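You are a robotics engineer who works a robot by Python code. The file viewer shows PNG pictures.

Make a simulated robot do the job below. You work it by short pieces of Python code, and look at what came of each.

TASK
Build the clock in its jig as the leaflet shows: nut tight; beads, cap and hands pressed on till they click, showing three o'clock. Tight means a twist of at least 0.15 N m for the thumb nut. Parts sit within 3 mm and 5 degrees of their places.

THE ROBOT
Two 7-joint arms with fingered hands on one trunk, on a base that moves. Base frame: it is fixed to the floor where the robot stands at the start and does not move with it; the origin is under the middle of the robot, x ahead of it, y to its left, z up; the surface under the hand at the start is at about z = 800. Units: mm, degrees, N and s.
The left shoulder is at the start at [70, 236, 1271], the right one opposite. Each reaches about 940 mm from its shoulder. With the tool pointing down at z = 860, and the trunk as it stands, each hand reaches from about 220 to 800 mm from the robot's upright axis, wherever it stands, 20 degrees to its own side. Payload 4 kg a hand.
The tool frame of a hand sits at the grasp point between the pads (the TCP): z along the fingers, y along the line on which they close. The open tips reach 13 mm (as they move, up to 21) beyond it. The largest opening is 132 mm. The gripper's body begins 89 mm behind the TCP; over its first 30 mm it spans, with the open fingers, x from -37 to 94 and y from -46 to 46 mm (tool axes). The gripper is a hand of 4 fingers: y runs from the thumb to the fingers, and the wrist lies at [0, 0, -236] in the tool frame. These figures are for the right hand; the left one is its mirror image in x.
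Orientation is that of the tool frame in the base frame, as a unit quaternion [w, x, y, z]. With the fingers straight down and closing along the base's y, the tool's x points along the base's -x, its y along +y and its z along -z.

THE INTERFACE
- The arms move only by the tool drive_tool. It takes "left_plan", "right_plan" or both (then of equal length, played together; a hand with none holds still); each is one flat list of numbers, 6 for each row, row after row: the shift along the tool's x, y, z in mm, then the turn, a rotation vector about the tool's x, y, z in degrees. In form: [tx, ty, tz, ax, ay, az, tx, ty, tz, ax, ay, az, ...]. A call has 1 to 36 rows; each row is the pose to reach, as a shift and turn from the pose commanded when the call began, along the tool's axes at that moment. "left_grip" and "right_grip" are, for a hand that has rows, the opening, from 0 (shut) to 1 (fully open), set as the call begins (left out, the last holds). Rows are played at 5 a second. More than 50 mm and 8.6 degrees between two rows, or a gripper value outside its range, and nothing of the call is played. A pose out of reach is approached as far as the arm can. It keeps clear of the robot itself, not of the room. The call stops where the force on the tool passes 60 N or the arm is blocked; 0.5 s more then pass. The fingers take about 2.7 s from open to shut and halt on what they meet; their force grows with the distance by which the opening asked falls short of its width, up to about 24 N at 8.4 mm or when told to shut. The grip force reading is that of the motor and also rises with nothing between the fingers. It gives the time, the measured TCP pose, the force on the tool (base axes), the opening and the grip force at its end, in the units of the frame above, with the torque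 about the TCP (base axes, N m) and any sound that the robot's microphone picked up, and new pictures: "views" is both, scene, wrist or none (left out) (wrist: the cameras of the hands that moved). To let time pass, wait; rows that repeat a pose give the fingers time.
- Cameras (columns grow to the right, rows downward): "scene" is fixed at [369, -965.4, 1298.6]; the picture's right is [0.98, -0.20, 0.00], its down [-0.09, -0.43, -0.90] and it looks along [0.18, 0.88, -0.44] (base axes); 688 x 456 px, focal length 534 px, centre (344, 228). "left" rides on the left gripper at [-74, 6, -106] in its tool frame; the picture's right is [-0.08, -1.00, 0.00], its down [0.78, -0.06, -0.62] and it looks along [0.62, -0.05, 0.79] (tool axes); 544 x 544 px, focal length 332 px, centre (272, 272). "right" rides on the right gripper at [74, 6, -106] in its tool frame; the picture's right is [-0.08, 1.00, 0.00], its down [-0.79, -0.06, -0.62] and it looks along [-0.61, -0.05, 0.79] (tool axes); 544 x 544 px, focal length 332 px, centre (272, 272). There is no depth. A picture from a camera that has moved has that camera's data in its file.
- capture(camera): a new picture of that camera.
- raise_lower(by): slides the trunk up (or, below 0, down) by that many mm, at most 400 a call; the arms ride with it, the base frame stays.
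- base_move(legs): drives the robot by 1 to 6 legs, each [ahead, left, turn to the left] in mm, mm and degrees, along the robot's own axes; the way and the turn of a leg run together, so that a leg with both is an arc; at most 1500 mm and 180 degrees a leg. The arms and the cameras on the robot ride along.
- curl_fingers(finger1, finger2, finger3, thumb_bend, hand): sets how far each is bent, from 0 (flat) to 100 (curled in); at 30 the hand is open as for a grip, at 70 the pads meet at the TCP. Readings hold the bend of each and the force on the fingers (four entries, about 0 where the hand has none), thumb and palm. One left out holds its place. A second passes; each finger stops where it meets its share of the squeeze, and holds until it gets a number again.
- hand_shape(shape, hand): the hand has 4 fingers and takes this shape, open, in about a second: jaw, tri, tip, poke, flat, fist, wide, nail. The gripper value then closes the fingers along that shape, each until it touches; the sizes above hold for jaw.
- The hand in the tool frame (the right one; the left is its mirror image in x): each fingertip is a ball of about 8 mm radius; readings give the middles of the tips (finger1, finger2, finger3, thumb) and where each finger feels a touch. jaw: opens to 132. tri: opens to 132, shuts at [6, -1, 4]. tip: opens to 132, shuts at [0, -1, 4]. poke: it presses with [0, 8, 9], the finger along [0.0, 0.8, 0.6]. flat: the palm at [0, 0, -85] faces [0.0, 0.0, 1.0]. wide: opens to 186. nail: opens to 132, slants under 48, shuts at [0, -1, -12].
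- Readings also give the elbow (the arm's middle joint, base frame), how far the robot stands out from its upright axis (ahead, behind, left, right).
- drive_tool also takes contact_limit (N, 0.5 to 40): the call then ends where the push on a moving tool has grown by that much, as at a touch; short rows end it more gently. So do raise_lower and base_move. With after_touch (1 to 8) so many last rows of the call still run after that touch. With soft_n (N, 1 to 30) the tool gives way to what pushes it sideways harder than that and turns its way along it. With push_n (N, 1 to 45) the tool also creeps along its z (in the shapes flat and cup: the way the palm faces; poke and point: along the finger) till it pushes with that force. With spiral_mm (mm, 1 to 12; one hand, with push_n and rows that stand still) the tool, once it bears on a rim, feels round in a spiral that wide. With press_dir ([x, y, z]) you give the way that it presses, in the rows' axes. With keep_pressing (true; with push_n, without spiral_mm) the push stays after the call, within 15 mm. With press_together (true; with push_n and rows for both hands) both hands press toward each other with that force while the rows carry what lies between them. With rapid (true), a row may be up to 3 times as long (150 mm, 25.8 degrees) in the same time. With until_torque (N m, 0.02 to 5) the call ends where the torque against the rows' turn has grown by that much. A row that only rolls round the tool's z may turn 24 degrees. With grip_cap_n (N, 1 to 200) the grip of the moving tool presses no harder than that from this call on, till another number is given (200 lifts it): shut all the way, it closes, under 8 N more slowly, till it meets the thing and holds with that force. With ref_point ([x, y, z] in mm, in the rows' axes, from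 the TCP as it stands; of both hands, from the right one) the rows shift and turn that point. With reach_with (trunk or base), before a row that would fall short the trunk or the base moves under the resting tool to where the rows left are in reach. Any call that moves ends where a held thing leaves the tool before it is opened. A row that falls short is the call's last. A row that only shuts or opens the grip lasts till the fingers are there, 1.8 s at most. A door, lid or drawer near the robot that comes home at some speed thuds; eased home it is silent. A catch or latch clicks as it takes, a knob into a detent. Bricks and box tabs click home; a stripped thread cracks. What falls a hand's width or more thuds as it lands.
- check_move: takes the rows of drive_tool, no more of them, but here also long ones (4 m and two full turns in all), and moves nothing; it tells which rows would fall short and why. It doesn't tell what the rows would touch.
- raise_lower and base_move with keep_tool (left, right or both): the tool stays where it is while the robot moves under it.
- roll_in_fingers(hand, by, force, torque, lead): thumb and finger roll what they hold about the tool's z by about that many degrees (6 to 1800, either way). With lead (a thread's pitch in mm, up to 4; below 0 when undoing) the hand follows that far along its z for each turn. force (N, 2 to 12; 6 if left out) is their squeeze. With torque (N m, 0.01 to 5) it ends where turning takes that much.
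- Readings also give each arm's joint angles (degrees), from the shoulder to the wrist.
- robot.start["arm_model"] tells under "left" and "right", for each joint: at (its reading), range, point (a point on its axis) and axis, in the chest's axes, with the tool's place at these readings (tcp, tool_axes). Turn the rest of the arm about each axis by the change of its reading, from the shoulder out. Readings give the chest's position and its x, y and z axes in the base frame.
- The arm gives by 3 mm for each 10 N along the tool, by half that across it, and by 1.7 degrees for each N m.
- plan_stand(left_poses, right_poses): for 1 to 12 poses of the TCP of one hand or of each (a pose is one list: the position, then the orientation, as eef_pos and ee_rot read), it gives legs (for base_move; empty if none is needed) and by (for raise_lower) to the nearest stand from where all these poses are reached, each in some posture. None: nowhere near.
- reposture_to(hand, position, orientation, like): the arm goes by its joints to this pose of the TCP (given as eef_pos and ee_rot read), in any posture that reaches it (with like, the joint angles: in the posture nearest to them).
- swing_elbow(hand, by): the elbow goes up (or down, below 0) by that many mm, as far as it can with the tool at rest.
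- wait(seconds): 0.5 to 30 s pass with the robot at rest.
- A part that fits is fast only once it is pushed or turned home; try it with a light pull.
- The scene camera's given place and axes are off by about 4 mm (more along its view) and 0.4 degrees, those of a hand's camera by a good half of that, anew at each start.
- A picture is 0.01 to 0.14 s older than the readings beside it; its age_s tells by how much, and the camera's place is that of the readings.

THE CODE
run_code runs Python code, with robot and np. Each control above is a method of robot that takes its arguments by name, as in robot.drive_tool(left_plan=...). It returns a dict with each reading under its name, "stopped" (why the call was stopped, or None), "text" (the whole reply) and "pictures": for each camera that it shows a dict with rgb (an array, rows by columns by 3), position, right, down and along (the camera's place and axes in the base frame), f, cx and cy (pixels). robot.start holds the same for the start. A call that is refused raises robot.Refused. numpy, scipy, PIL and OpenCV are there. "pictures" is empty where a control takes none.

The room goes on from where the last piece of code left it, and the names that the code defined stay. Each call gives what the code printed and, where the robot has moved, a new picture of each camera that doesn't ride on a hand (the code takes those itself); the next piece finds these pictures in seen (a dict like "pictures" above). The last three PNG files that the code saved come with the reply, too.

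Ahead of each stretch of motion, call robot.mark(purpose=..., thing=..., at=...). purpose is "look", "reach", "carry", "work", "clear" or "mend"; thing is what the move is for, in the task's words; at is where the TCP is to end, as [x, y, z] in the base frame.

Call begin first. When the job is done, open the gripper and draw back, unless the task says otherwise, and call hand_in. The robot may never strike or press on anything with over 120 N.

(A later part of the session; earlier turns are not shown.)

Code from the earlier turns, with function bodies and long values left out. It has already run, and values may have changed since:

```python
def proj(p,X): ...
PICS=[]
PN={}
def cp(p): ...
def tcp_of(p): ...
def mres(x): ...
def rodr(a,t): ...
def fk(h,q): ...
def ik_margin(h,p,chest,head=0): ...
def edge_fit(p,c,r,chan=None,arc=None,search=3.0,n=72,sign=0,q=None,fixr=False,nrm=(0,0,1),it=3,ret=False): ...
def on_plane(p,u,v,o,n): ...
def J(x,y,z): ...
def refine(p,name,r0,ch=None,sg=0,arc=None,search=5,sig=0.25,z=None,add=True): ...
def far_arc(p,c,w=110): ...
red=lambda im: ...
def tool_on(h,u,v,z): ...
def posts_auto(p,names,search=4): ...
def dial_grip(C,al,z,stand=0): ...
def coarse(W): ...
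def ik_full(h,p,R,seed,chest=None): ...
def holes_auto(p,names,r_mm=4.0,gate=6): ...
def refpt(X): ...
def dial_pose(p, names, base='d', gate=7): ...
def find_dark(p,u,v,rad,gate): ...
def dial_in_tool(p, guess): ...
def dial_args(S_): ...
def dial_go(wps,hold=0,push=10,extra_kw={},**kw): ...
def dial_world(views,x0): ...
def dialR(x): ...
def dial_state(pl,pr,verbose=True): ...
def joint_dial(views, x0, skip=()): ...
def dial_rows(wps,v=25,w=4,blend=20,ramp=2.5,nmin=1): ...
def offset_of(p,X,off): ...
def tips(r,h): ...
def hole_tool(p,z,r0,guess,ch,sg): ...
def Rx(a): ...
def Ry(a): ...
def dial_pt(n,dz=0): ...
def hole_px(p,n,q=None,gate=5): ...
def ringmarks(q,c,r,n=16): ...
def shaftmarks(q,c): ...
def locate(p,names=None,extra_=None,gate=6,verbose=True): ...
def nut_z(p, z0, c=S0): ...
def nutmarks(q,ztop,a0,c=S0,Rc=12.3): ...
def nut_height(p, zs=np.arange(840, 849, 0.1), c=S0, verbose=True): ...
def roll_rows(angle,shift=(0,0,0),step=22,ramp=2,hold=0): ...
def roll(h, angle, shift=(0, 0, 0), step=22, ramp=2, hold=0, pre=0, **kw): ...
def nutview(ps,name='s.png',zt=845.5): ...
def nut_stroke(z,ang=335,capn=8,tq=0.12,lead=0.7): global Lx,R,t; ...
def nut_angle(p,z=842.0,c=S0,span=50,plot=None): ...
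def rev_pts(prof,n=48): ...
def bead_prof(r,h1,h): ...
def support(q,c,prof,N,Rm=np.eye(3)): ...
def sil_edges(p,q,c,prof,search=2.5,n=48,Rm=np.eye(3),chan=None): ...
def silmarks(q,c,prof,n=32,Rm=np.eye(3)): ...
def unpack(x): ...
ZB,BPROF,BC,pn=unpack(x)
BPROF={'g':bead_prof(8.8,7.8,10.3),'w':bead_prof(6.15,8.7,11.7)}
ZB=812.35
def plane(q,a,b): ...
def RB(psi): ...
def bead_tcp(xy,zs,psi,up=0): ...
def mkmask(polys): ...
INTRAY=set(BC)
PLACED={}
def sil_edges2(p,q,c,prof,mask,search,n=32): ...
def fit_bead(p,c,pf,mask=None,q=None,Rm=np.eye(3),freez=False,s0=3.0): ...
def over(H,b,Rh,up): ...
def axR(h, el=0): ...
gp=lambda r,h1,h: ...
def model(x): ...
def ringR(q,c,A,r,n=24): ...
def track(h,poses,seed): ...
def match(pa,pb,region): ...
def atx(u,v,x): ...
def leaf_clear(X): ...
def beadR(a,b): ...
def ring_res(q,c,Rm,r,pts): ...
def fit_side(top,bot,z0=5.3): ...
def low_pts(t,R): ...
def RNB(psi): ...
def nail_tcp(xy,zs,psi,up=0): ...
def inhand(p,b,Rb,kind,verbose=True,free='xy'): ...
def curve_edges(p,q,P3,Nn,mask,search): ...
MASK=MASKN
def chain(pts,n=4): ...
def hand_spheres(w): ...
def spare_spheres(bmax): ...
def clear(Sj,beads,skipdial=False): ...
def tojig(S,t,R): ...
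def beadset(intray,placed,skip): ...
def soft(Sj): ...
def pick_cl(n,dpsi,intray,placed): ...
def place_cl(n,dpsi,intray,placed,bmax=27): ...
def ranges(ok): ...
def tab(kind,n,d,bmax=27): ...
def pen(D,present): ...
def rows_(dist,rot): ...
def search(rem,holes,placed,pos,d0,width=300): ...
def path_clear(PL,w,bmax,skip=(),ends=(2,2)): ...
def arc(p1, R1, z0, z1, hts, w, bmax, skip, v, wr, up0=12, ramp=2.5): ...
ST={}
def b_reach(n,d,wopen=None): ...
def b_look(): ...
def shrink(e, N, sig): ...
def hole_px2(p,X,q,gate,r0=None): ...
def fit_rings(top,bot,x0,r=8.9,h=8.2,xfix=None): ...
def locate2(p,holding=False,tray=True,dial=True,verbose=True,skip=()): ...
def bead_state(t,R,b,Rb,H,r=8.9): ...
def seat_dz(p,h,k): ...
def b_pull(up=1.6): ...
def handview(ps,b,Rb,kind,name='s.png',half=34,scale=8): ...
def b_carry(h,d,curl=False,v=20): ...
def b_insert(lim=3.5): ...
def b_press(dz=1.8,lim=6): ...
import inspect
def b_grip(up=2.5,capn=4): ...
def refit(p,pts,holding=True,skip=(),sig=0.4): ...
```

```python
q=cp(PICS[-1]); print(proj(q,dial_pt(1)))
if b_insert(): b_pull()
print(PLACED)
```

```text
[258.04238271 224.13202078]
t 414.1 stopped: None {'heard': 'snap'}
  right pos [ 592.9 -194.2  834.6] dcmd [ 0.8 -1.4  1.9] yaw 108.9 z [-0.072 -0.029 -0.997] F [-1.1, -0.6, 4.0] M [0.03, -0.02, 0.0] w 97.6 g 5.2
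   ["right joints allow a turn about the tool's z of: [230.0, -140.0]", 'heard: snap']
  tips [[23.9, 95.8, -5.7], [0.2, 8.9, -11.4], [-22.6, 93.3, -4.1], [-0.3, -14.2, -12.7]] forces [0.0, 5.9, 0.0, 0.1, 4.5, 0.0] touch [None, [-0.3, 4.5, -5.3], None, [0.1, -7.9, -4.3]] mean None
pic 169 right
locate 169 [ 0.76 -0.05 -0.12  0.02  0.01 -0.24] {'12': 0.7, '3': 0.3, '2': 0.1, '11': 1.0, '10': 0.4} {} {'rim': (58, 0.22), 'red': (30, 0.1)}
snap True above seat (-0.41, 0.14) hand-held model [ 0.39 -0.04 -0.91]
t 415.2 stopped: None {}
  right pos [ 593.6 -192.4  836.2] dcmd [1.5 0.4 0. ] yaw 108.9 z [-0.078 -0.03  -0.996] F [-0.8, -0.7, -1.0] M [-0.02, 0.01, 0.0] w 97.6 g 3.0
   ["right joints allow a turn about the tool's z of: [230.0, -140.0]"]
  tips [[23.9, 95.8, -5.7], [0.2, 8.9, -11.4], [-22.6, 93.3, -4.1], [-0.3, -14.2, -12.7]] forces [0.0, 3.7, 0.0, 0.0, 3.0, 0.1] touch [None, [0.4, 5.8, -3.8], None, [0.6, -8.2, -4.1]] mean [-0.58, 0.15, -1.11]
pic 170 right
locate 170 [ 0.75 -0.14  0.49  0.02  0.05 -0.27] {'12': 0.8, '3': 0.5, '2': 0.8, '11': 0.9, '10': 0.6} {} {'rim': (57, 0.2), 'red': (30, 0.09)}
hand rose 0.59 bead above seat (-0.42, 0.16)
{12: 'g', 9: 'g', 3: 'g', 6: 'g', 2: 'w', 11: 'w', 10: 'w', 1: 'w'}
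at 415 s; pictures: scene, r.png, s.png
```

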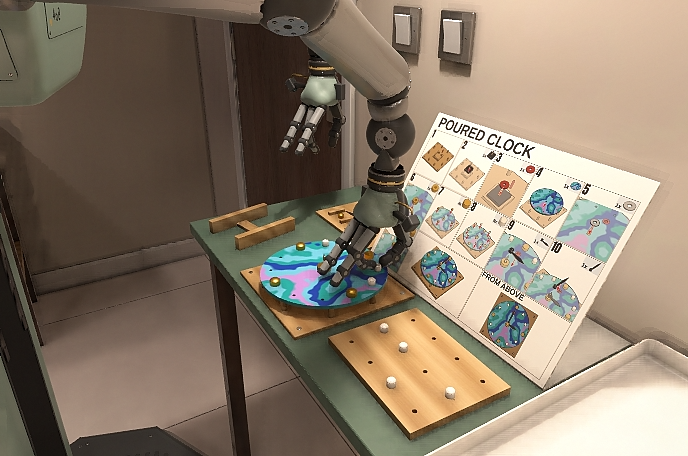

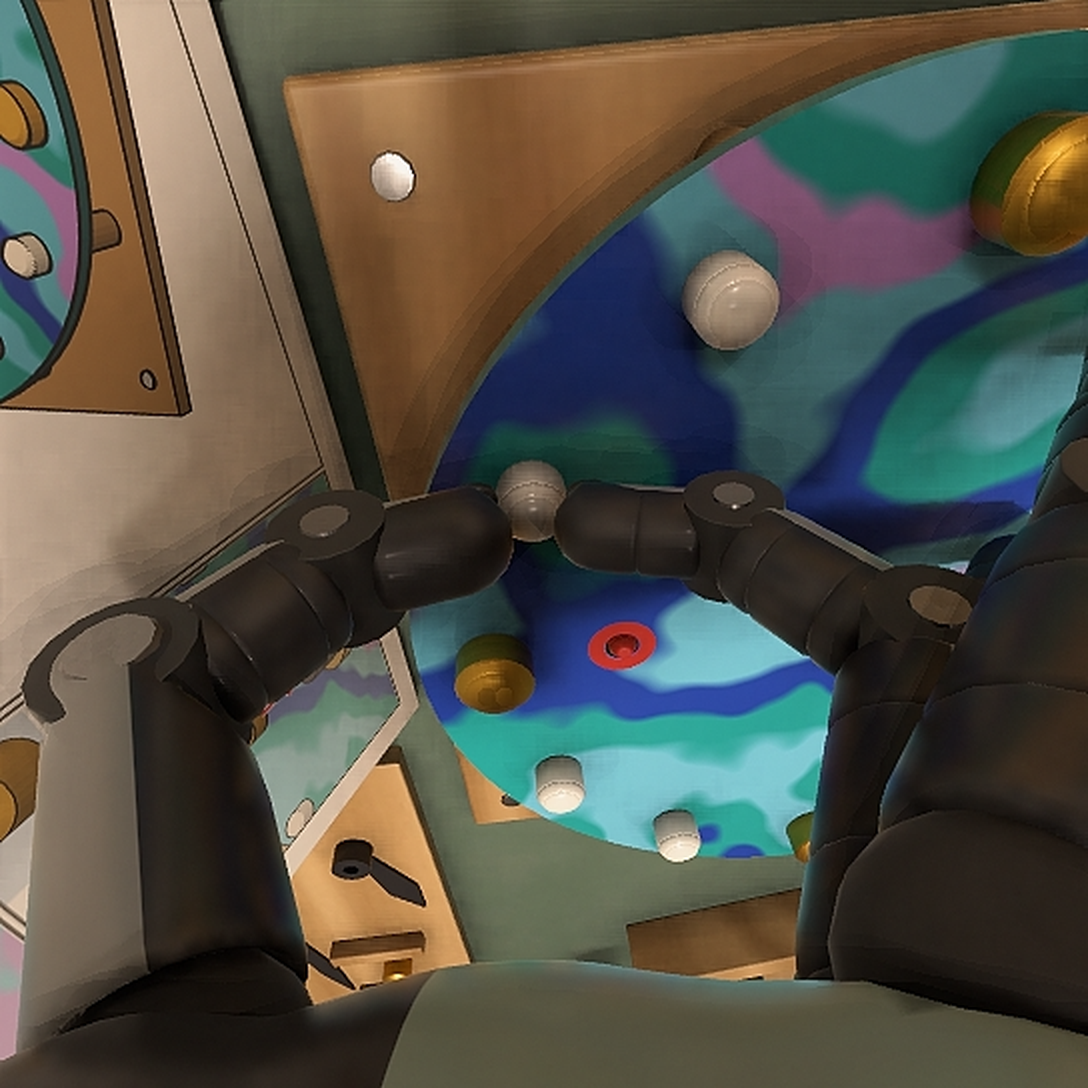

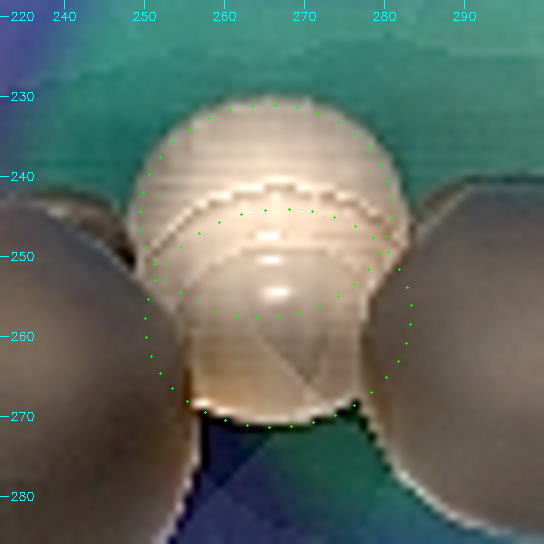

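```python
print(pick_cl('w0',90,INTRAY,PLACED), place_cl(7,90,INTRAY-{'w0'},PLACED))
b_reach('w0',90,wopen=22)
b_grip(up=3.7,capn=4)
```

```text
(np.float64(34.92901862384122), 0, 'w3') (np.float64(29.521963801595284), 6)
arc: height 22 clear (12.9, 2, 2) rows 13
t 420.1 stopped: None {}
  right pos [ 544.7 -450.3  828.2] dcmd [1.8 0.8 1.9] yaw 108.9 z [-0.078 -0.03  -0.996] F [0.0, 0.1, 0.2] M [0.0, -0.03, 0.02] w 21.7 g 0.1
   ["right joints allow a turn about the tool's z of: [250.0, -110.0]"]
pic 171 right
locate 171 [ 0.16  0.02 -0.15 -0.    0.01 -0.04] {'w2': 0.2, 'w4': 1.4, 'w0': 0.4} {} {}
bead fit [-0.08 -0.02] 0.31 50
offset [-2.5  0.3 -1.6] w 21.7
t 421.6 stopped: None {}
  right pos [ 542.3 -451.4  812.6] dcmd [-0.6 -0.3 -1.4] yaw 108.9 z [-0.078 -0.03  -0.996] F [-0.9, 0.0, -0.4] M [-0.02, 0.01, -0.01] w 21.7 g 0.1
   ["right joints allow a turn about the tool's z of: [250.0, -110.0]"]
pic 172 right
locate 172 [ 0.39  0.25  0.22  0.    0.03 -0.06] {'w2': 0.1, 'w4': 1.8, 'w0': 0.4} {} {}
offset [-0.02  0.53  0.15] [0.0, 0.0, 0.0, 0.0, 0.0, 0.1]
t 423.9 stopped: None {}
  right pos [ 541.  -450.7  814.7] dcmd [-1.9  0.4  0.7] yaw 108.9 z [-0.078 -0.03  -0.996] F [0.8, -0.4, 0.3] M [-0.01, -0.01, 0.0] w 6.4 g 4.0
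   ["right joints allow a turn about the tool's z of: [250.0, -110.0]"]
  tips [[23.1, 87.6, -1.1], [-0.5, 10.3, -11.7], [-22.9, 90.7, -2.9], [-0.3, -13.9, -13.4]] forces [0.0, 3.0, 0.0, 0.0, 3.3, 0.0] touch [None, [-0.1, 5.1, -3.5], None, [1.0, -7.6, -3.7]] mean [0.19, 0.09, 0.51]
pic 173 right
locate 173 [-0.19  1.36 -0.35 -0.01  0.01 -0.09] {'w2': 0.6, 'w4': 1.3} {} {}
inhand 173 [ 0.63 -2.31  1.81] res 0.29 44 grow 0.1
expected [ 1.02 -3.45  1.72]
at 424 s; pictures: scene, r.png, s.png
```

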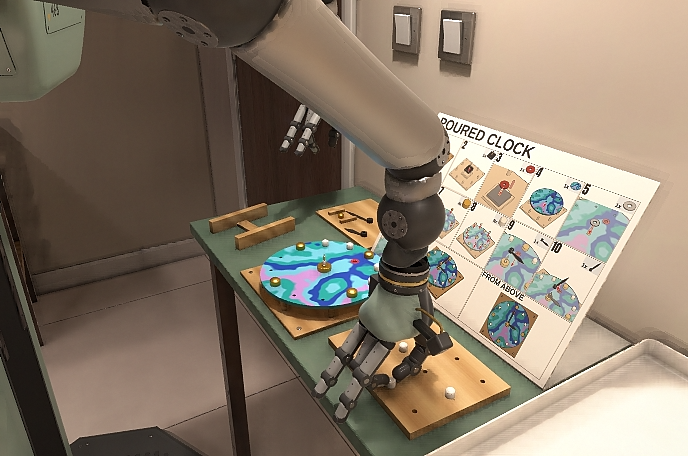

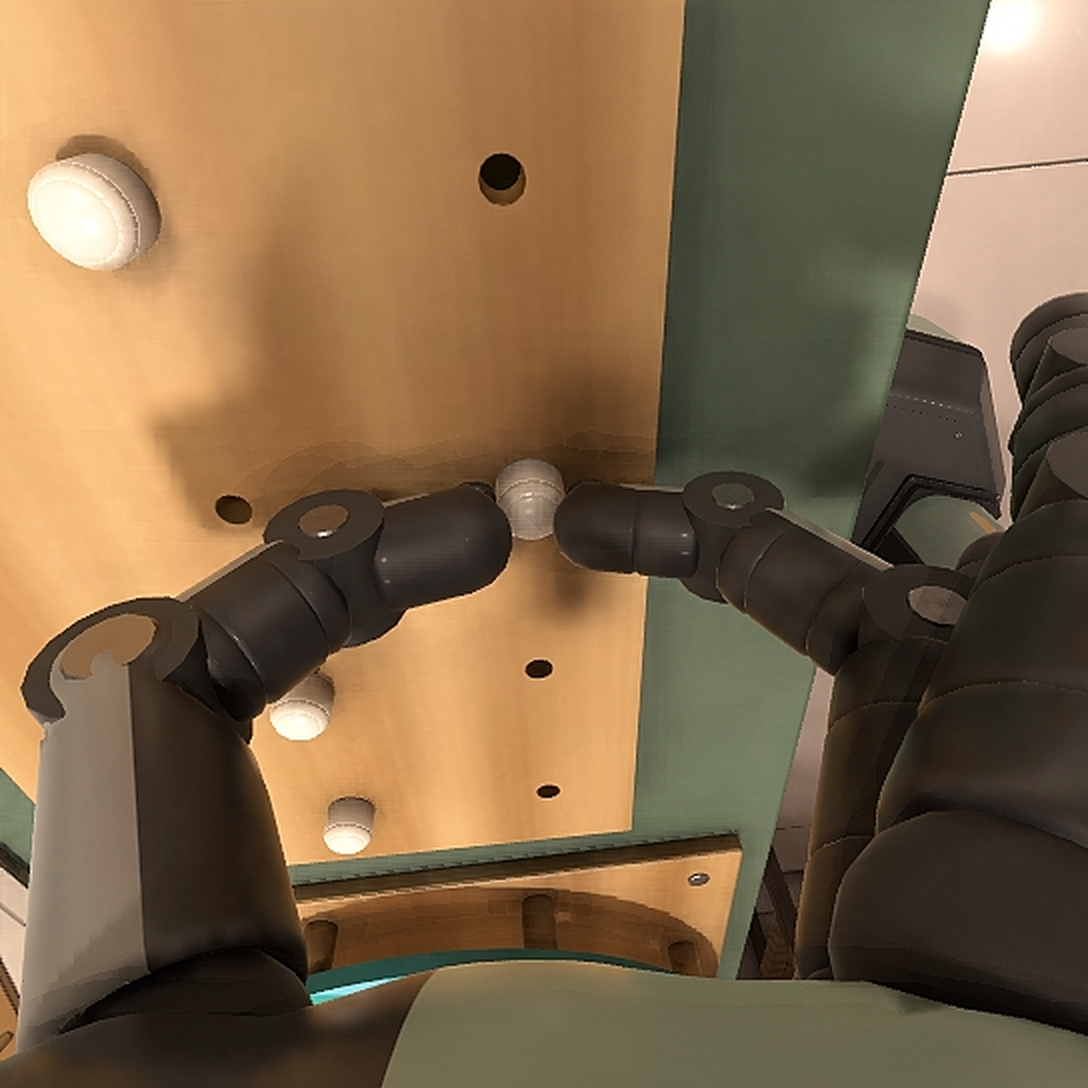

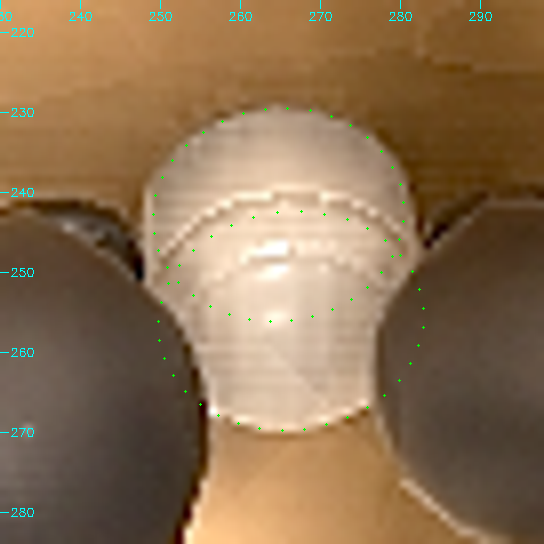

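```python
for pid in (147,148,149,173):
    p_=[p for p in PICS if p['id']==pid][0]; c,e,m=fit_bead(p_,[*BC['w4'],ZB],BPROF['w'],MASK[False]); print(pid,(c[:2]-BC['w4']).round(2),e,m)
b_carry(7,90,v=24)
```

```text
147 [ 1.15 -1.19] 0.29 60
148 [ 1.37 -0.9 ] 0.28 45
149 [ 1.17 -0.95] 0.26 45
173 [ 0.77 -0.2 ] 0.21 64
arc: height 28 clear (18.2, 6, 14) rows 19
t 428.4 stopped: None {}
  right pos [ 409.4 -156.3  847.4] dcmd [-2.4  0.6  0.3] yaw 108.9 z [-0.078 -0.03  -0.996] F [1.0, 0.2, -0.7] M [-0.01, 0.02, 0.0] w 6.4 g 4.2
   ["right joints allow a turn about the tool's z of: [190.0, -160.0]"]
  tips [[23.1, 87.6, -1.1], [-0.5, 10.3, -11.7], [-23.0, 89.1, -2.5], [0.3, -15.0, -12.3]] forces [0.0, 3.5, 0.1, 0.0, 3.5, 0.1] touch [None, [0.1, 3.9, -4.6], None, [1.0, -8.1, -5.1]] mean None
pic 174 right
locate 174 [ 2.06 -0.67 -1.18  0.01  0.03 -0.01] {'6': 0.4} {} {'rim': (38, 0.18)}
inhand 174 [ 0.63 -2.48  2.14] res 0.15 44 grow 0.55
bead - hole [-3.23 -0.22 10.91]
moved in hand 0.37
at 428 s; pictures: scene, r.png, s.png
```

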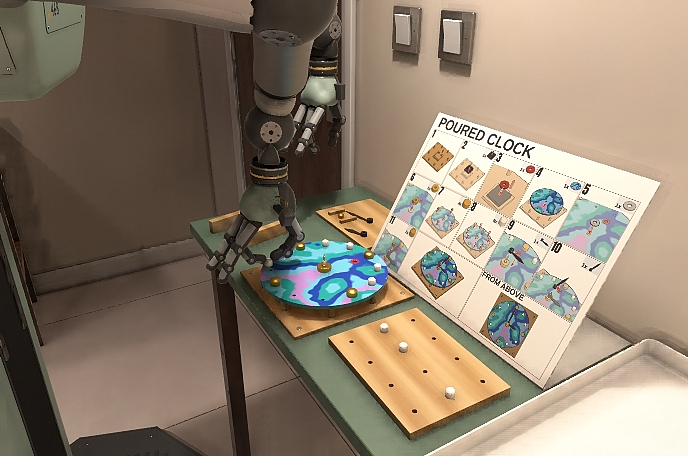

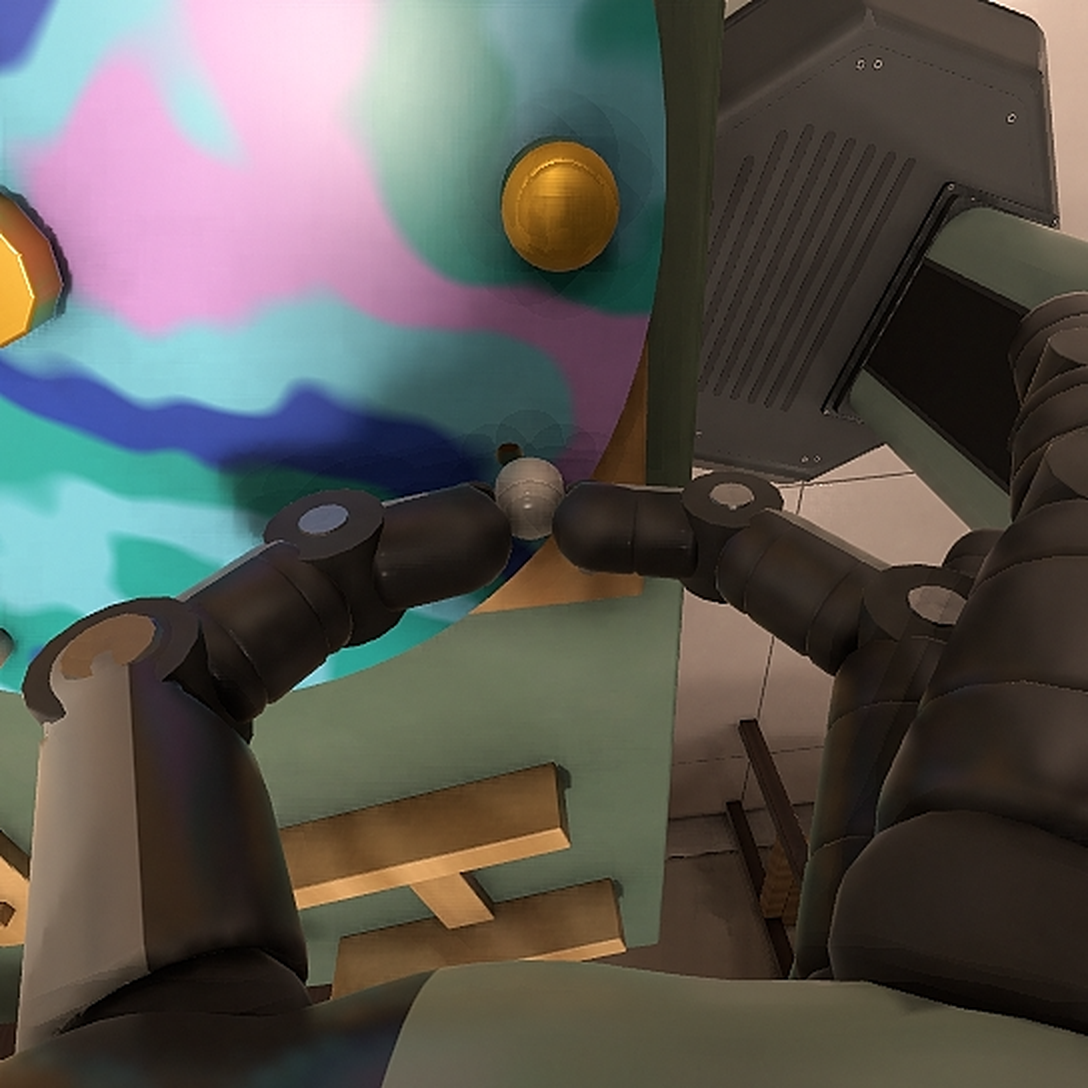

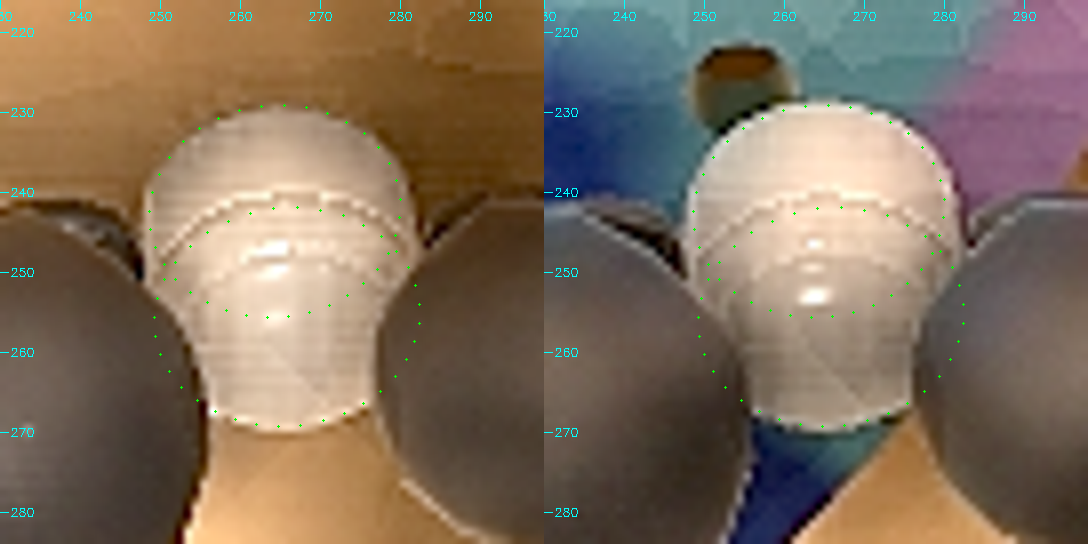

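```python
BC['w4']=BC['w4']+[1.15,-0.95]
def fixhover(pts):
    p=PICS[-1]; q=cp(p); print([proj(q,P_).round(1) for P_,_ in pts])
    PN[p['id']]=refit(p,pts,skip=[ST['hole']]); t,R=tcp_of(p); ST['t']=t; ST['e']=t+R@ST['b']-dial_pt(ST['hole']); print('bead - hole',ST['e'].round(2))
fixhover([(dial_pt(7),(255.0,227.6))])
if b_insert(): b_pull()
print(PLACED)
```

```text
[array([254.9, 227.4])]
[ 2.07 -0.67 -1.3   0.01  0.03 -0.  ] [array([-0.4, -0.2])] [array([-0.1, -0.1])] 0.2131778573652241
bead - hole [-3.21 -0.29 11.  ]
t 431.0 stopped: stopped in row 10 (right hand): the force on the tool changed by as much as was asked; the commanded pose now lies on the row's line, as far along as the tool got {'heard': 'snap'}
  right pos [ 412.1 -155.6  834.3] dcmd [0. 0. 0.] yaw 108.9 z [-0.078 -0.03  -0.996] F [-0.7, 0.0, 0.9] M [0.02, -0.02, 0.02] w 7.3 g 3.5
   ["right joints allow a turn about the tool's z of: [200.0, -160.0]", 'heard: snap', "stopped in row 10 (right hand): the force on the tool changed by as much as was asked; the commanded pose now lies on the row's line, as far along as the tool got"]
  tips [[23.1, 87.6, -1.1], [-0.5, 10.3, -11.7], [-23.0, 89.1, -2.5], [0.8, -13.5, -13.5]] forces [0.0, 4.2, 0.0, 0.0, 4.1, 0.1] touch [None, [-0.1, 5.5, -4.8], None, [1.3, -7.7, -5.5]] mean None
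pic 175 right
locate 175 [ 0.67  0.11 -1.82 -0.01  0.04 -0.04] {'6': 0.8} {} {'rim': (49, 0.2)}
snap True above seat (-0.39, 0.29) hand-held model [ 0.41 -0.26 -0.36]
t 431.9 stopped: None {}
  right pos [ 412.5 -158.6  837.4] dcmd [ 0.4 -3.   0.7] yaw 108.9 z [-0.078 -0.03  -0.996] F [-0.2, -0.1, -2.2] M [0.02, -0.02, 0.03] w 6.3 g 4.2
   ["right joints allow a turn about the tool's z of: [200.0, -160.0]"]
  tips [[23.1, 87.6, -1.1], [-0.5, 10.3, -11.7], [-23.0, 89.1, -2.5], [-0.7, -14.0, -11.4]] forces [0.0, 3.2, 0.1, 0.1, 3.5, 0.0] touch [None, [0.0, 5.5, -3.6], None, [1.5, -7.4, -4.1]] mean [-0.36, 0.15, -1.65]
pic 176 right
locate 176 [ 0.78 -0.02  0.27  0.02  0.02  0.05] {'6': 0.4} {} {'rim': (48, 0.18)}
hand rose 1.02 bead above seat (-0.19, 0.3)
{12: 'g', 9: 'g', 3: 'g', 6: 'g', 2: 'w', 11: 'w', 10: 'w', 1: 'w', 7: 'w'}
at 432 s; pictures: scene, r.png, s.png
```

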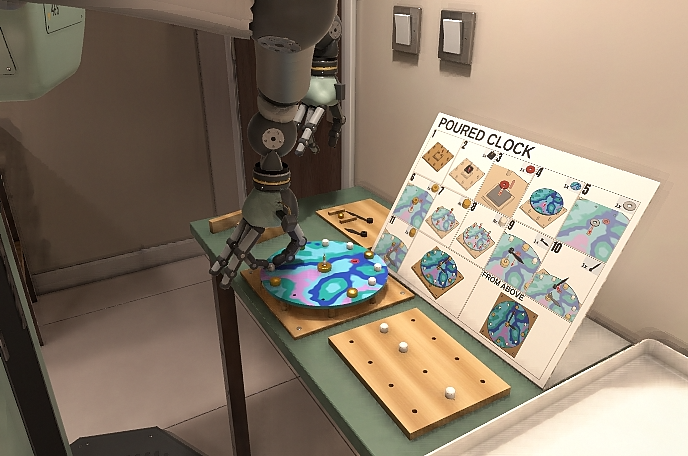

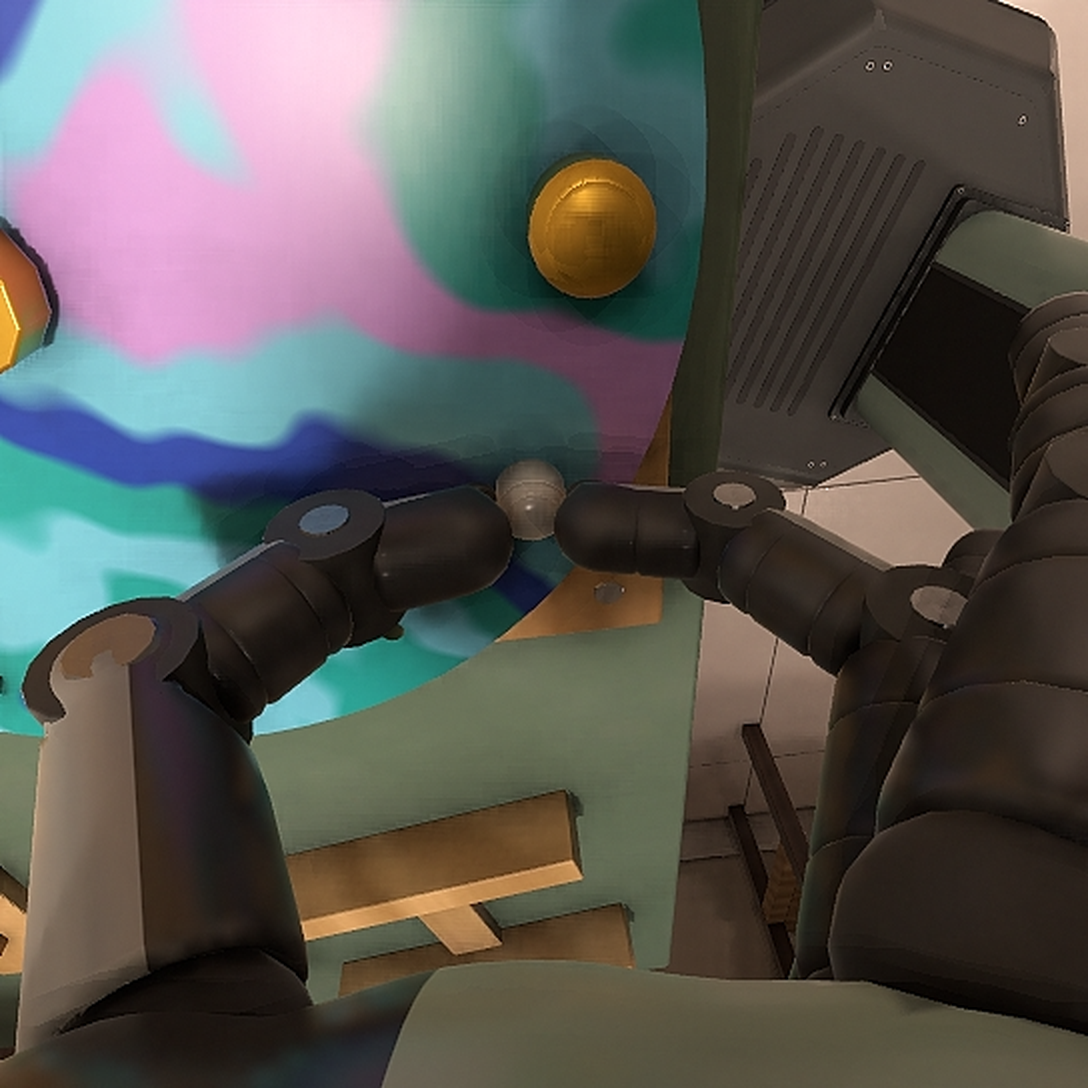

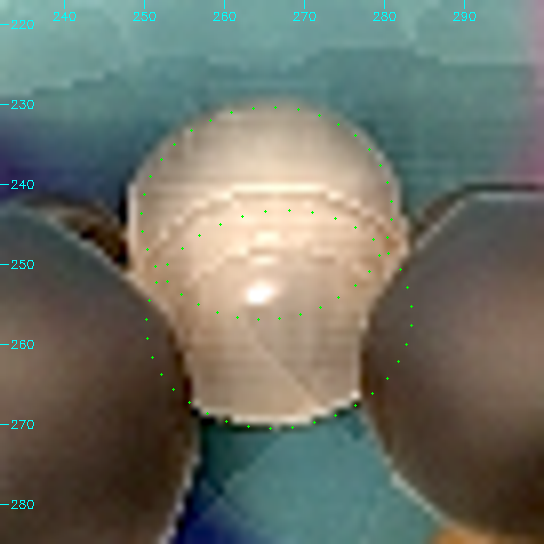

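```python
names=[n for n in BC if n!='w4']; Bj=np.array([BC[n] for n in names]); u=(BC['w5']-BC['w2']); u/=np.linalg.norm(u); v=np.array([-u[1],u[0]])
ij=np.round(np.c_[(Bj-BC['g0'])@u/55,(Bj-BC['g0'])@v/52]); A=np.c_[ij,np.ones(len(ij))]; G=np.linalg.lstsq(A,Bj,rcond=None)[0]; print(G.round(2),(A@G-Bj).round(2).T)
TH={n:np.r_[np.r_[np.round([(BC[n]-BC['g0'])@u/55,(BC[n]-BC['g0'])@v/52]),1]@G,ZB] for n in BC}; print((TH['w4'][:2]-BC['w4']).round(2))
src=inspect.getsource(locate2).replace("""        if dial:
            th=np.radians(np.arange(0,360,1.5))""","""        for n in (TH if tray else []):
            if n in INTRAY or n in skip: continue
            P_=TH[n]; u,v=proj(q,P_); dep=(P_-q['position'])@q['along']; m_=int(3.4*332/max(dep,40))+1
            if not(m_+2<u<542-m_ and m_+4<v<470 and 40<dep<250) or mask[max(0,int(v)-m_):int(v)+m_+1,max(0,int(u)-m_):int(u)+m_+1].any(): continue
            uv,sc,rr_=hole_px2(p,P_,q,gate,3.3)
            if sc>0.62: Hh.append((n,P_,uv))
        if dial:
            th=np.radians(np.arange(0,360,1.5))""").replace("(proj(qq,P_)-uv)/0.2 for","(proj(qq,P_)-uv)/(0.5 if isinstance(n,str) else 0.2) for")
exec(src.replace('def locate2','def locate3'))
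for pid in (171,172,173,167):
    p_=[p for p in PICS if p['id']==pid][0]; old=PN[pid].copy(); print(old.round(2)); locate3(p_,dial=False,holding=pid in (173,167),skip=['w0','w7']); PN[pid]=old
```

```text
[[  52.5    16.4 ]
 [ -15.42   49.67]
 [ 560.84 -499.99]] [[ 0.16 -0.02  0.02  0.16 -0.12 -0.08  0.06  0.02 -0.11 -0.12  0.02]
 [ 0.16 -0.09 -0.04 -0.03 -0.12  0.1  -0.13  0.09 -0.    0.05  0.03]]
[-0.98  0.98]
[ 0.16  0.02 -0.15 -0.    0.01 -0.04]
locate 171 [ 0.32 -0.11 -0.28  0.01  0.01 -0.02] {'w2': 0.7, 'w4': 0.2} {'g0': 0.1, 'g1': 0.0, 'w1': 0.0} {}
[ 0.39  0.25  0.22  0.    0.03 -0.06]
locate 172 [ 0.4   0.06  0.28  0.03  0.01 -0.02] {'w2': 1.0, 'w4': 0.2} {'g0': 0.1, 'g1': 0.1, 'w1': 0.0} {}
[-0.19  1.36 -0.35 -0.01  0.01 -0.09]
locate 173 [-0.38  1.11 -0.33 -0.   -0.02 -0.01] {'w2': 0.9, 'w4': 0.2} {'g0': 0.1, 'g1': 0.1, 'w1': 0.1} {}
[ 1.01  0.41 -0.06 -0.    0.01  0.02]
locate 167 [ 1.    0.89 -0.04 -0.01  0.02 -0.  ] {'w4': 0.4, 'w3': 0.6} {'g3': 0.1} {}
at 432 s; pictures: none, as the robot has not moved
```

```python
locate2=locate3
print(pick_cl('w3',90,INTRAY,PLACED), place_cl(5,90,INTRAY-{'w3'},PLACED))
b_reach('w3',90,wopen=22)
b_grip(up=3.7,capn=4)
```

```text
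(np.float64(37.49350000559294), np.float64(9.231535983062031), 'w4') (np.float64(29.482649163468146), 6)
arc: height 22 clear (6.4, 3, 6) rows 13
t 436.8 stopped: None {}
  right pos [ 580.9 -382.3  827.5] dcmd [1.1 2.9 1.2] yaw 109.0 z [-0.078 -0.03  -0.996] F [-1.0, -0.1, 0.1] M [0.02, 0.02, 0.04] w 22.0 g 0.0
   ["right joints allow a turn about the tool's z of: [250.0, -120.0]"]
pic 177 right
locate 177 [ 0.17  0.19  0.42  0.    0.01 -0.04] {'w4': 0.4, 'w3': 0.1} {'g2': 0.1, 'w0': 0.0, 'w1': 0.1, 'w6': 0.1} {}
bead fit [-0.23 -0.05] 0.15 48
offset [-1.8 -2.1 -1.7] w 22.0
t 438.4 stopped: None {}
  right pos [ 577.6 -385.8  813.2] dcmd [-2.  -0.5 -0.8] yaw 108.9 z [-0.078 -0.03  -0.996] F [-0.5, -0.1, 0.4] M [0.0, -0.01, 0.01] w 22.0 g 0.0
   ["right joints allow a turn about the tool's z of: [250.0, -120.0]"]
pic 178 right
locate 178 [ 0.14  0.39  0.67 -0.01  0.01 -0.03] {'w4': 0.4, 'w3': 0.1} {'g2': 0.1, 'w0': 0.0, 'w6': 0.1} {}
offset [ 0.46  0.6  -0.07] [0.0, 0.0, 0.0, 0.1, 0.0, 0.0]
t 440.6 stopped: None {}
  right pos [ 580.  -385.   814.6] dcmd [0.4 0.3 0.6] yaw 108.9 z [-0.078 -0.03  -0.996] F [0.2, -0.2, 1.3] M [0.01, 0.02, -0.01] w 5.8 g 4.1
   ["right joints allow a turn about the tool's z of: [250.0, -120.0]"]
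  tips [[22.6, 87.8, -0.5], [0.4, 9.8, -9.7], [-23.0, 88.3, -0.9], [-0.3, -14.4, -12.8]] forces [0.0, 3.7, 0.0, 0.1, 3.8, 0.0] touch [None, [-1.5, 4.4, -4.0], None, [-1.6, -8.4, -4.0]] mean [0.03, -0.17, 1.29]
pic 179 right
locate 179 [ 1.51  0.24  0.27  0.    0.03 -0.01] {'w4': 0.5} {'g2': 0.1, 'w0': 0.0, 'w6': 0.1} {}
inhand 179 [-0.68 -2.35  2.02] res 0.21 43 grow 0.13
expected [-0.17 -2.28  2.03]
at 441 s; pictures: scene, r.png, s.png
```

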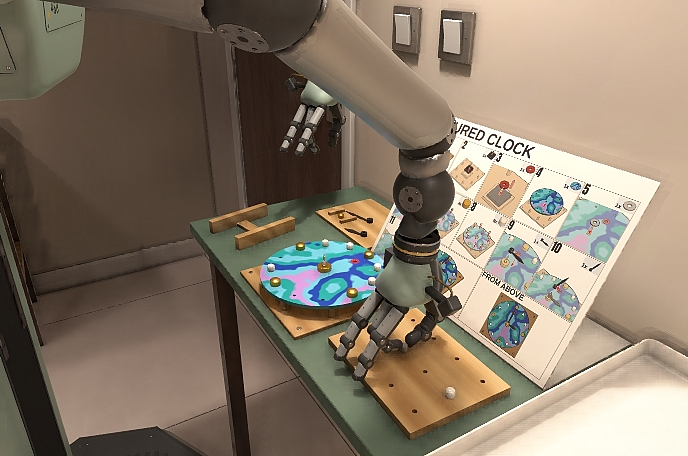

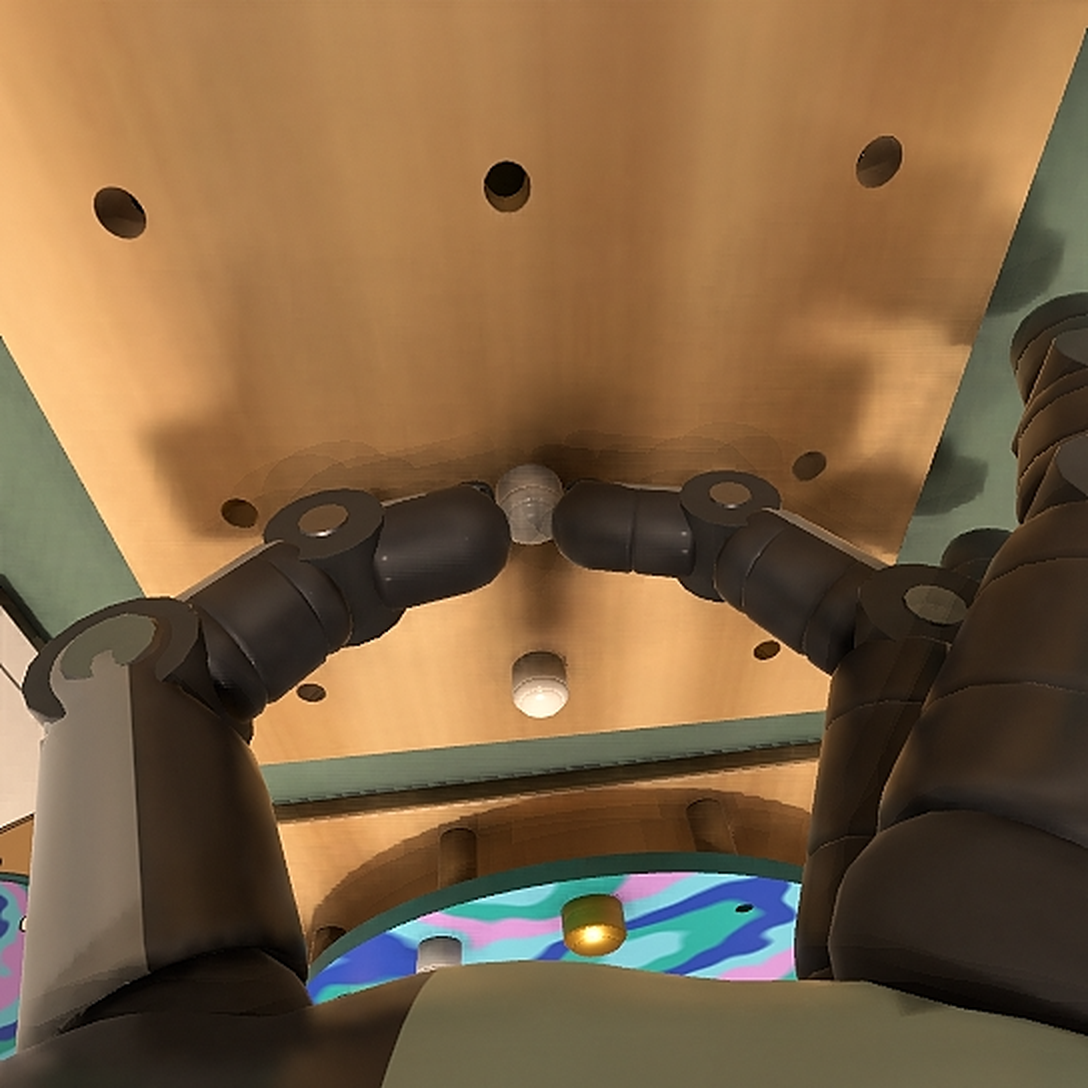

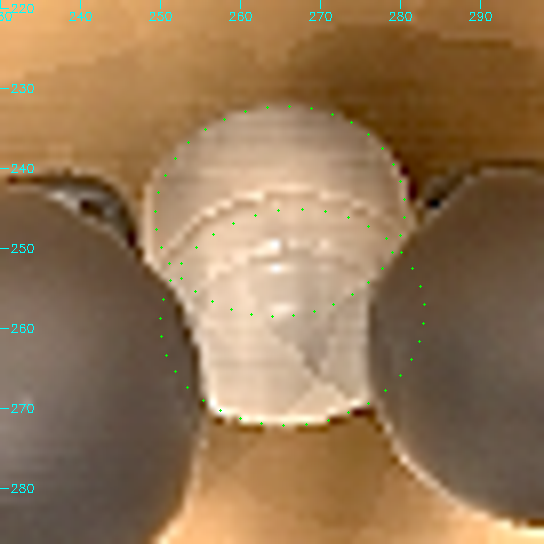

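```python
b_carry(5,90,v=22)
print(proj(cp(PICS[-1]),dial_pt(5)).round(1))
```

```text
arc: height 28 clear (23.7, 'dial', 12) rows 15
t 444.0 stopped: None {}
  right pos [ 441.  -244.5  847.1] dcmd [-0.9  0.7 -0.2] yaw 108.9 z [-0.078 -0.03  -0.996] F [-0.1, 0.4, 0.0] M [-0.02, 0.01, 0.0] w 5.4 g 3.9
   ["right joints allow a turn about the tool's z of: [210.0, -150.0]"]
  tips [[22.6, 87.8, -0.5], [0.4, 9.8, -9.7], [-23.6, 86.8, -1.0], [-0.3, -14.4, -12.8]] forces [0.1, 3.3, 0.0, 0.1, 3.2, 0.0] touch [None, [-0.8, 3.3, -2.7], None, [-1.0, -8.4, -3.9]] mean None
pic 180 right
locate 180 [ 1.01 -0.32  0.02 -0.01 -0.02  0.07] {'6': 0.5, '7': 0.9} {4: 0.0, 8: 0.1} {'rim': (61, 0.1)}
inhand 180 [-0.68 -2.67  2.46] res 0.14 44 grow 0.54
bead - hole [-0.8  -0.16 10.52]
moved in hand 0.54
[260.6 231.3]
at 444 s; pictures: scene, r.png, s.png
```

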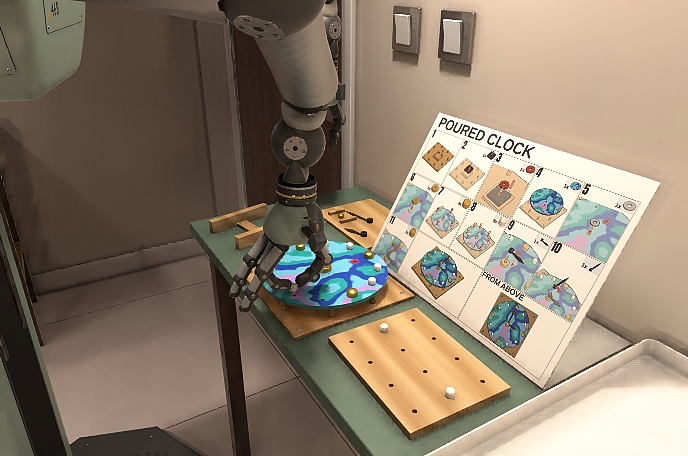

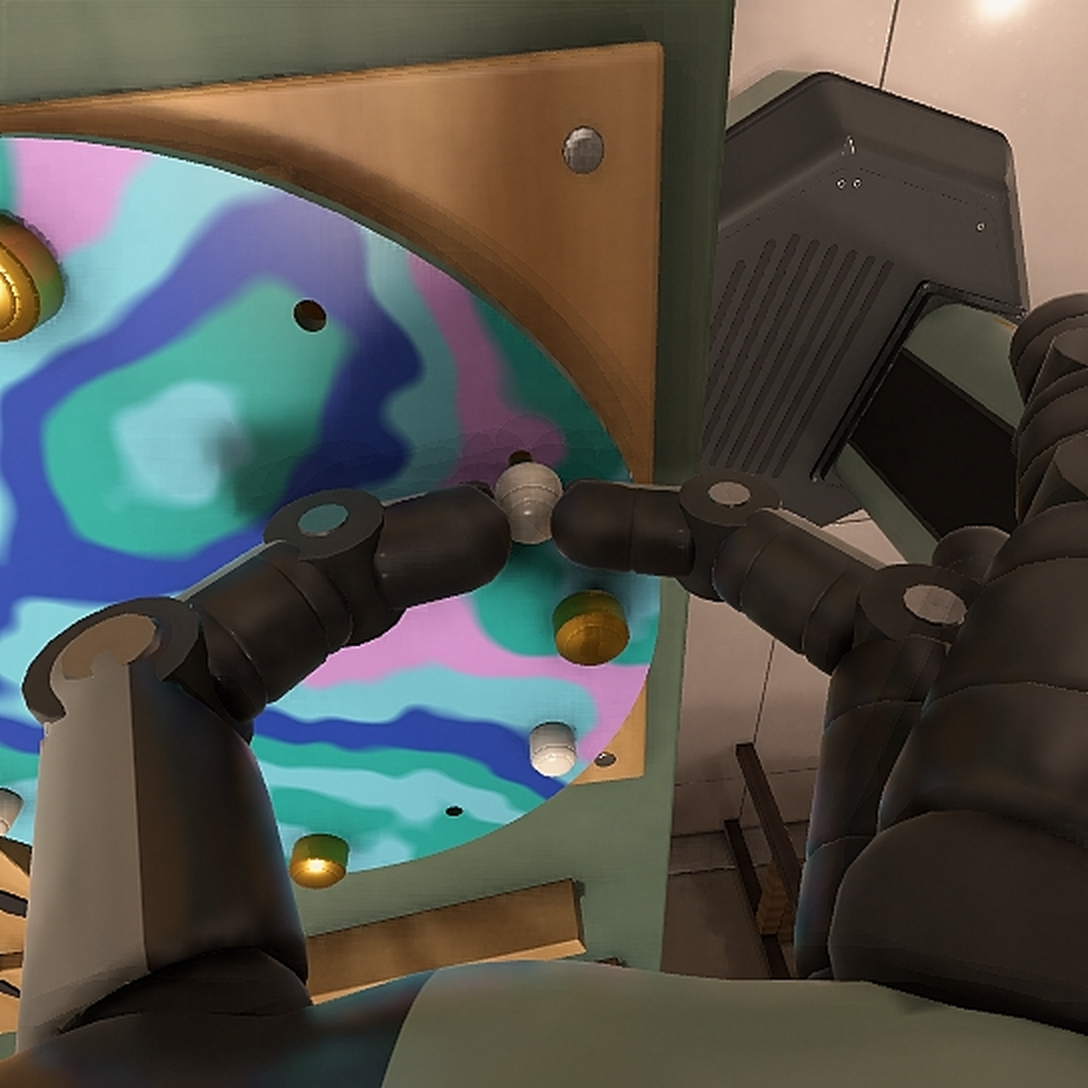

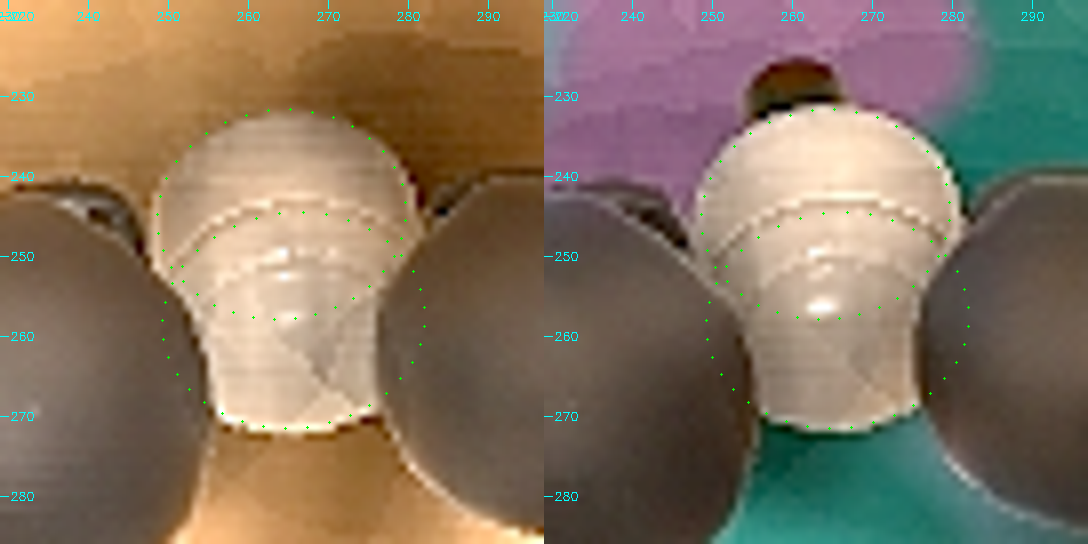

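```python
if b_insert(): b_pull()
print(PLACED)
for n in sorted(INTRAY):
    print(n,[(d,round(float(pick_cl(n,d,INTRAY,PLACED)[0]),1)) for d in (45,60,70,80,90,100,110,120)])
for h in (4,8):
    print(h,[(d,round(float(place_cl(h,d,set(),PLACED)[0]),1)) for d in range(30,160,10)])
```

```text
t 446.6 stopped: stopped in row 10 (right hand): the force on the tool changed by as much as was asked; the commanded pose now lies on the row's line, as far along as the tool got {'heard': 'snap'}
  right pos [ 441.6 -244.9  835.2] dcmd [0. 0. 0.] yaw 108.9 z [-0.078 -0.03  -0.996] F [0.7, 0.5, -0.6] M [-0.02, 0.0, 0.01] w 5.8 g 4.8
   ["right joints allow a turn about the tool's z of: [210.0, -150.0]", 'heard: snap', "stopped in row 10 (right hand): the force on the tool changed by as much as was asked; the commanded pose now lies on the row's line, as far along as the tool got"]
  tips [[22.6, 87.8, -0.5], [0.0, 10.2, -11.6], [-23.6, 86.8, -1.0], [-0.3, -14.4, -12.8]] forces [0.0, 3.2, 0.0, 0.0, 4.0, 0.1] touch [None, [-1.2, 4.1, -4.2], None, [-1.1, -8.7, -3.7]] mean None
pic 181 right
locate 181 [-0.64 -0.26 -0.9   0.01 -0.01 -0.05] {'6': 0.7, '7': 1.2} {4: 0.0, 8: 0.0} {'rim': (64, 0.1)}
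snap True above seat (-0.13, 0.2) hand-held model [-0.22 -0.25 -0.42]
t 447.4 stopped: None {}
  right pos [ 441.1 -244.2  837.5] dcmd [-0.5  0.7  0.5] yaw 108.9 z [-0.078 -0.03  -0.996] F [-0.1, 0.0, -2.0] M [0.0, -0.01, -0.03] w 5.6 g 3.8
   ["right joints allow a turn about the tool's z of: [210.0, -150.0]"]
  tips [[22.6, 87.8, -0.5], [-0.1, 9.5, -9.1], [-23.6, 86.8, -1.0], [-0.3, -14.4, -12.8]] forces [0.0, 3.1, 0.0, 0.1, 2.9, 0.0] touch [None, [-0.8, 3.8, -4.5], None, [-1.2, -8.4, -4.2]] mean [-0.29, -0.36, -0.95]
pic 182 right
locate 182 [ 0.69  0.08  0.68 -0.02  0.02 -0.2 ] {'6': 1.2, '7': 0.8} {4: 0.0, 8: 0.1} {'rim': (64, 0.13)}
hand rose 0.31 bead above seat (0.02, 0.14)
{12: 'g', 9: 'g', 3: 'g', 6: 'g', 2: 'w', 11: 'w', 10: 'w', 1: 'w', 7: 'w', 5: 'w'}
w2 [(45, 18.0), (60, 69.9), (70, 66.7), (80, 64.9), (90, 64.6), (100, 64.9), (110, -19.9), (120, -19.9)]
w4 [(45, -9.6), (60, 3.9), (70, 18.0), (80, 31.8), (90, 45.3), (100, 50.7), (110, 42.9), (120, 34.7)]
4 [(30, -9.3), (40, -9.6), (50, -9.3), (60, -9.3), (70, -4.4), (80, -4.4), (90, -2.5), (100, 1.6), (110, 7.4), (120, 13.7), (130, 19.4), (140, 23.4), (150, 22.4)]
8 [(30, 22.6), (40, 23.5), (50, 19.4), (60, 13.8), (70, 7.5), (80, 1.6), (90, -2.5), (100, -4.4), (110, -4.4), (120, -9.3), (130, -9.3), (140, -9.7), (150, -9.3)]
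at 447 s; pictures: scene, r.png, s.png
```

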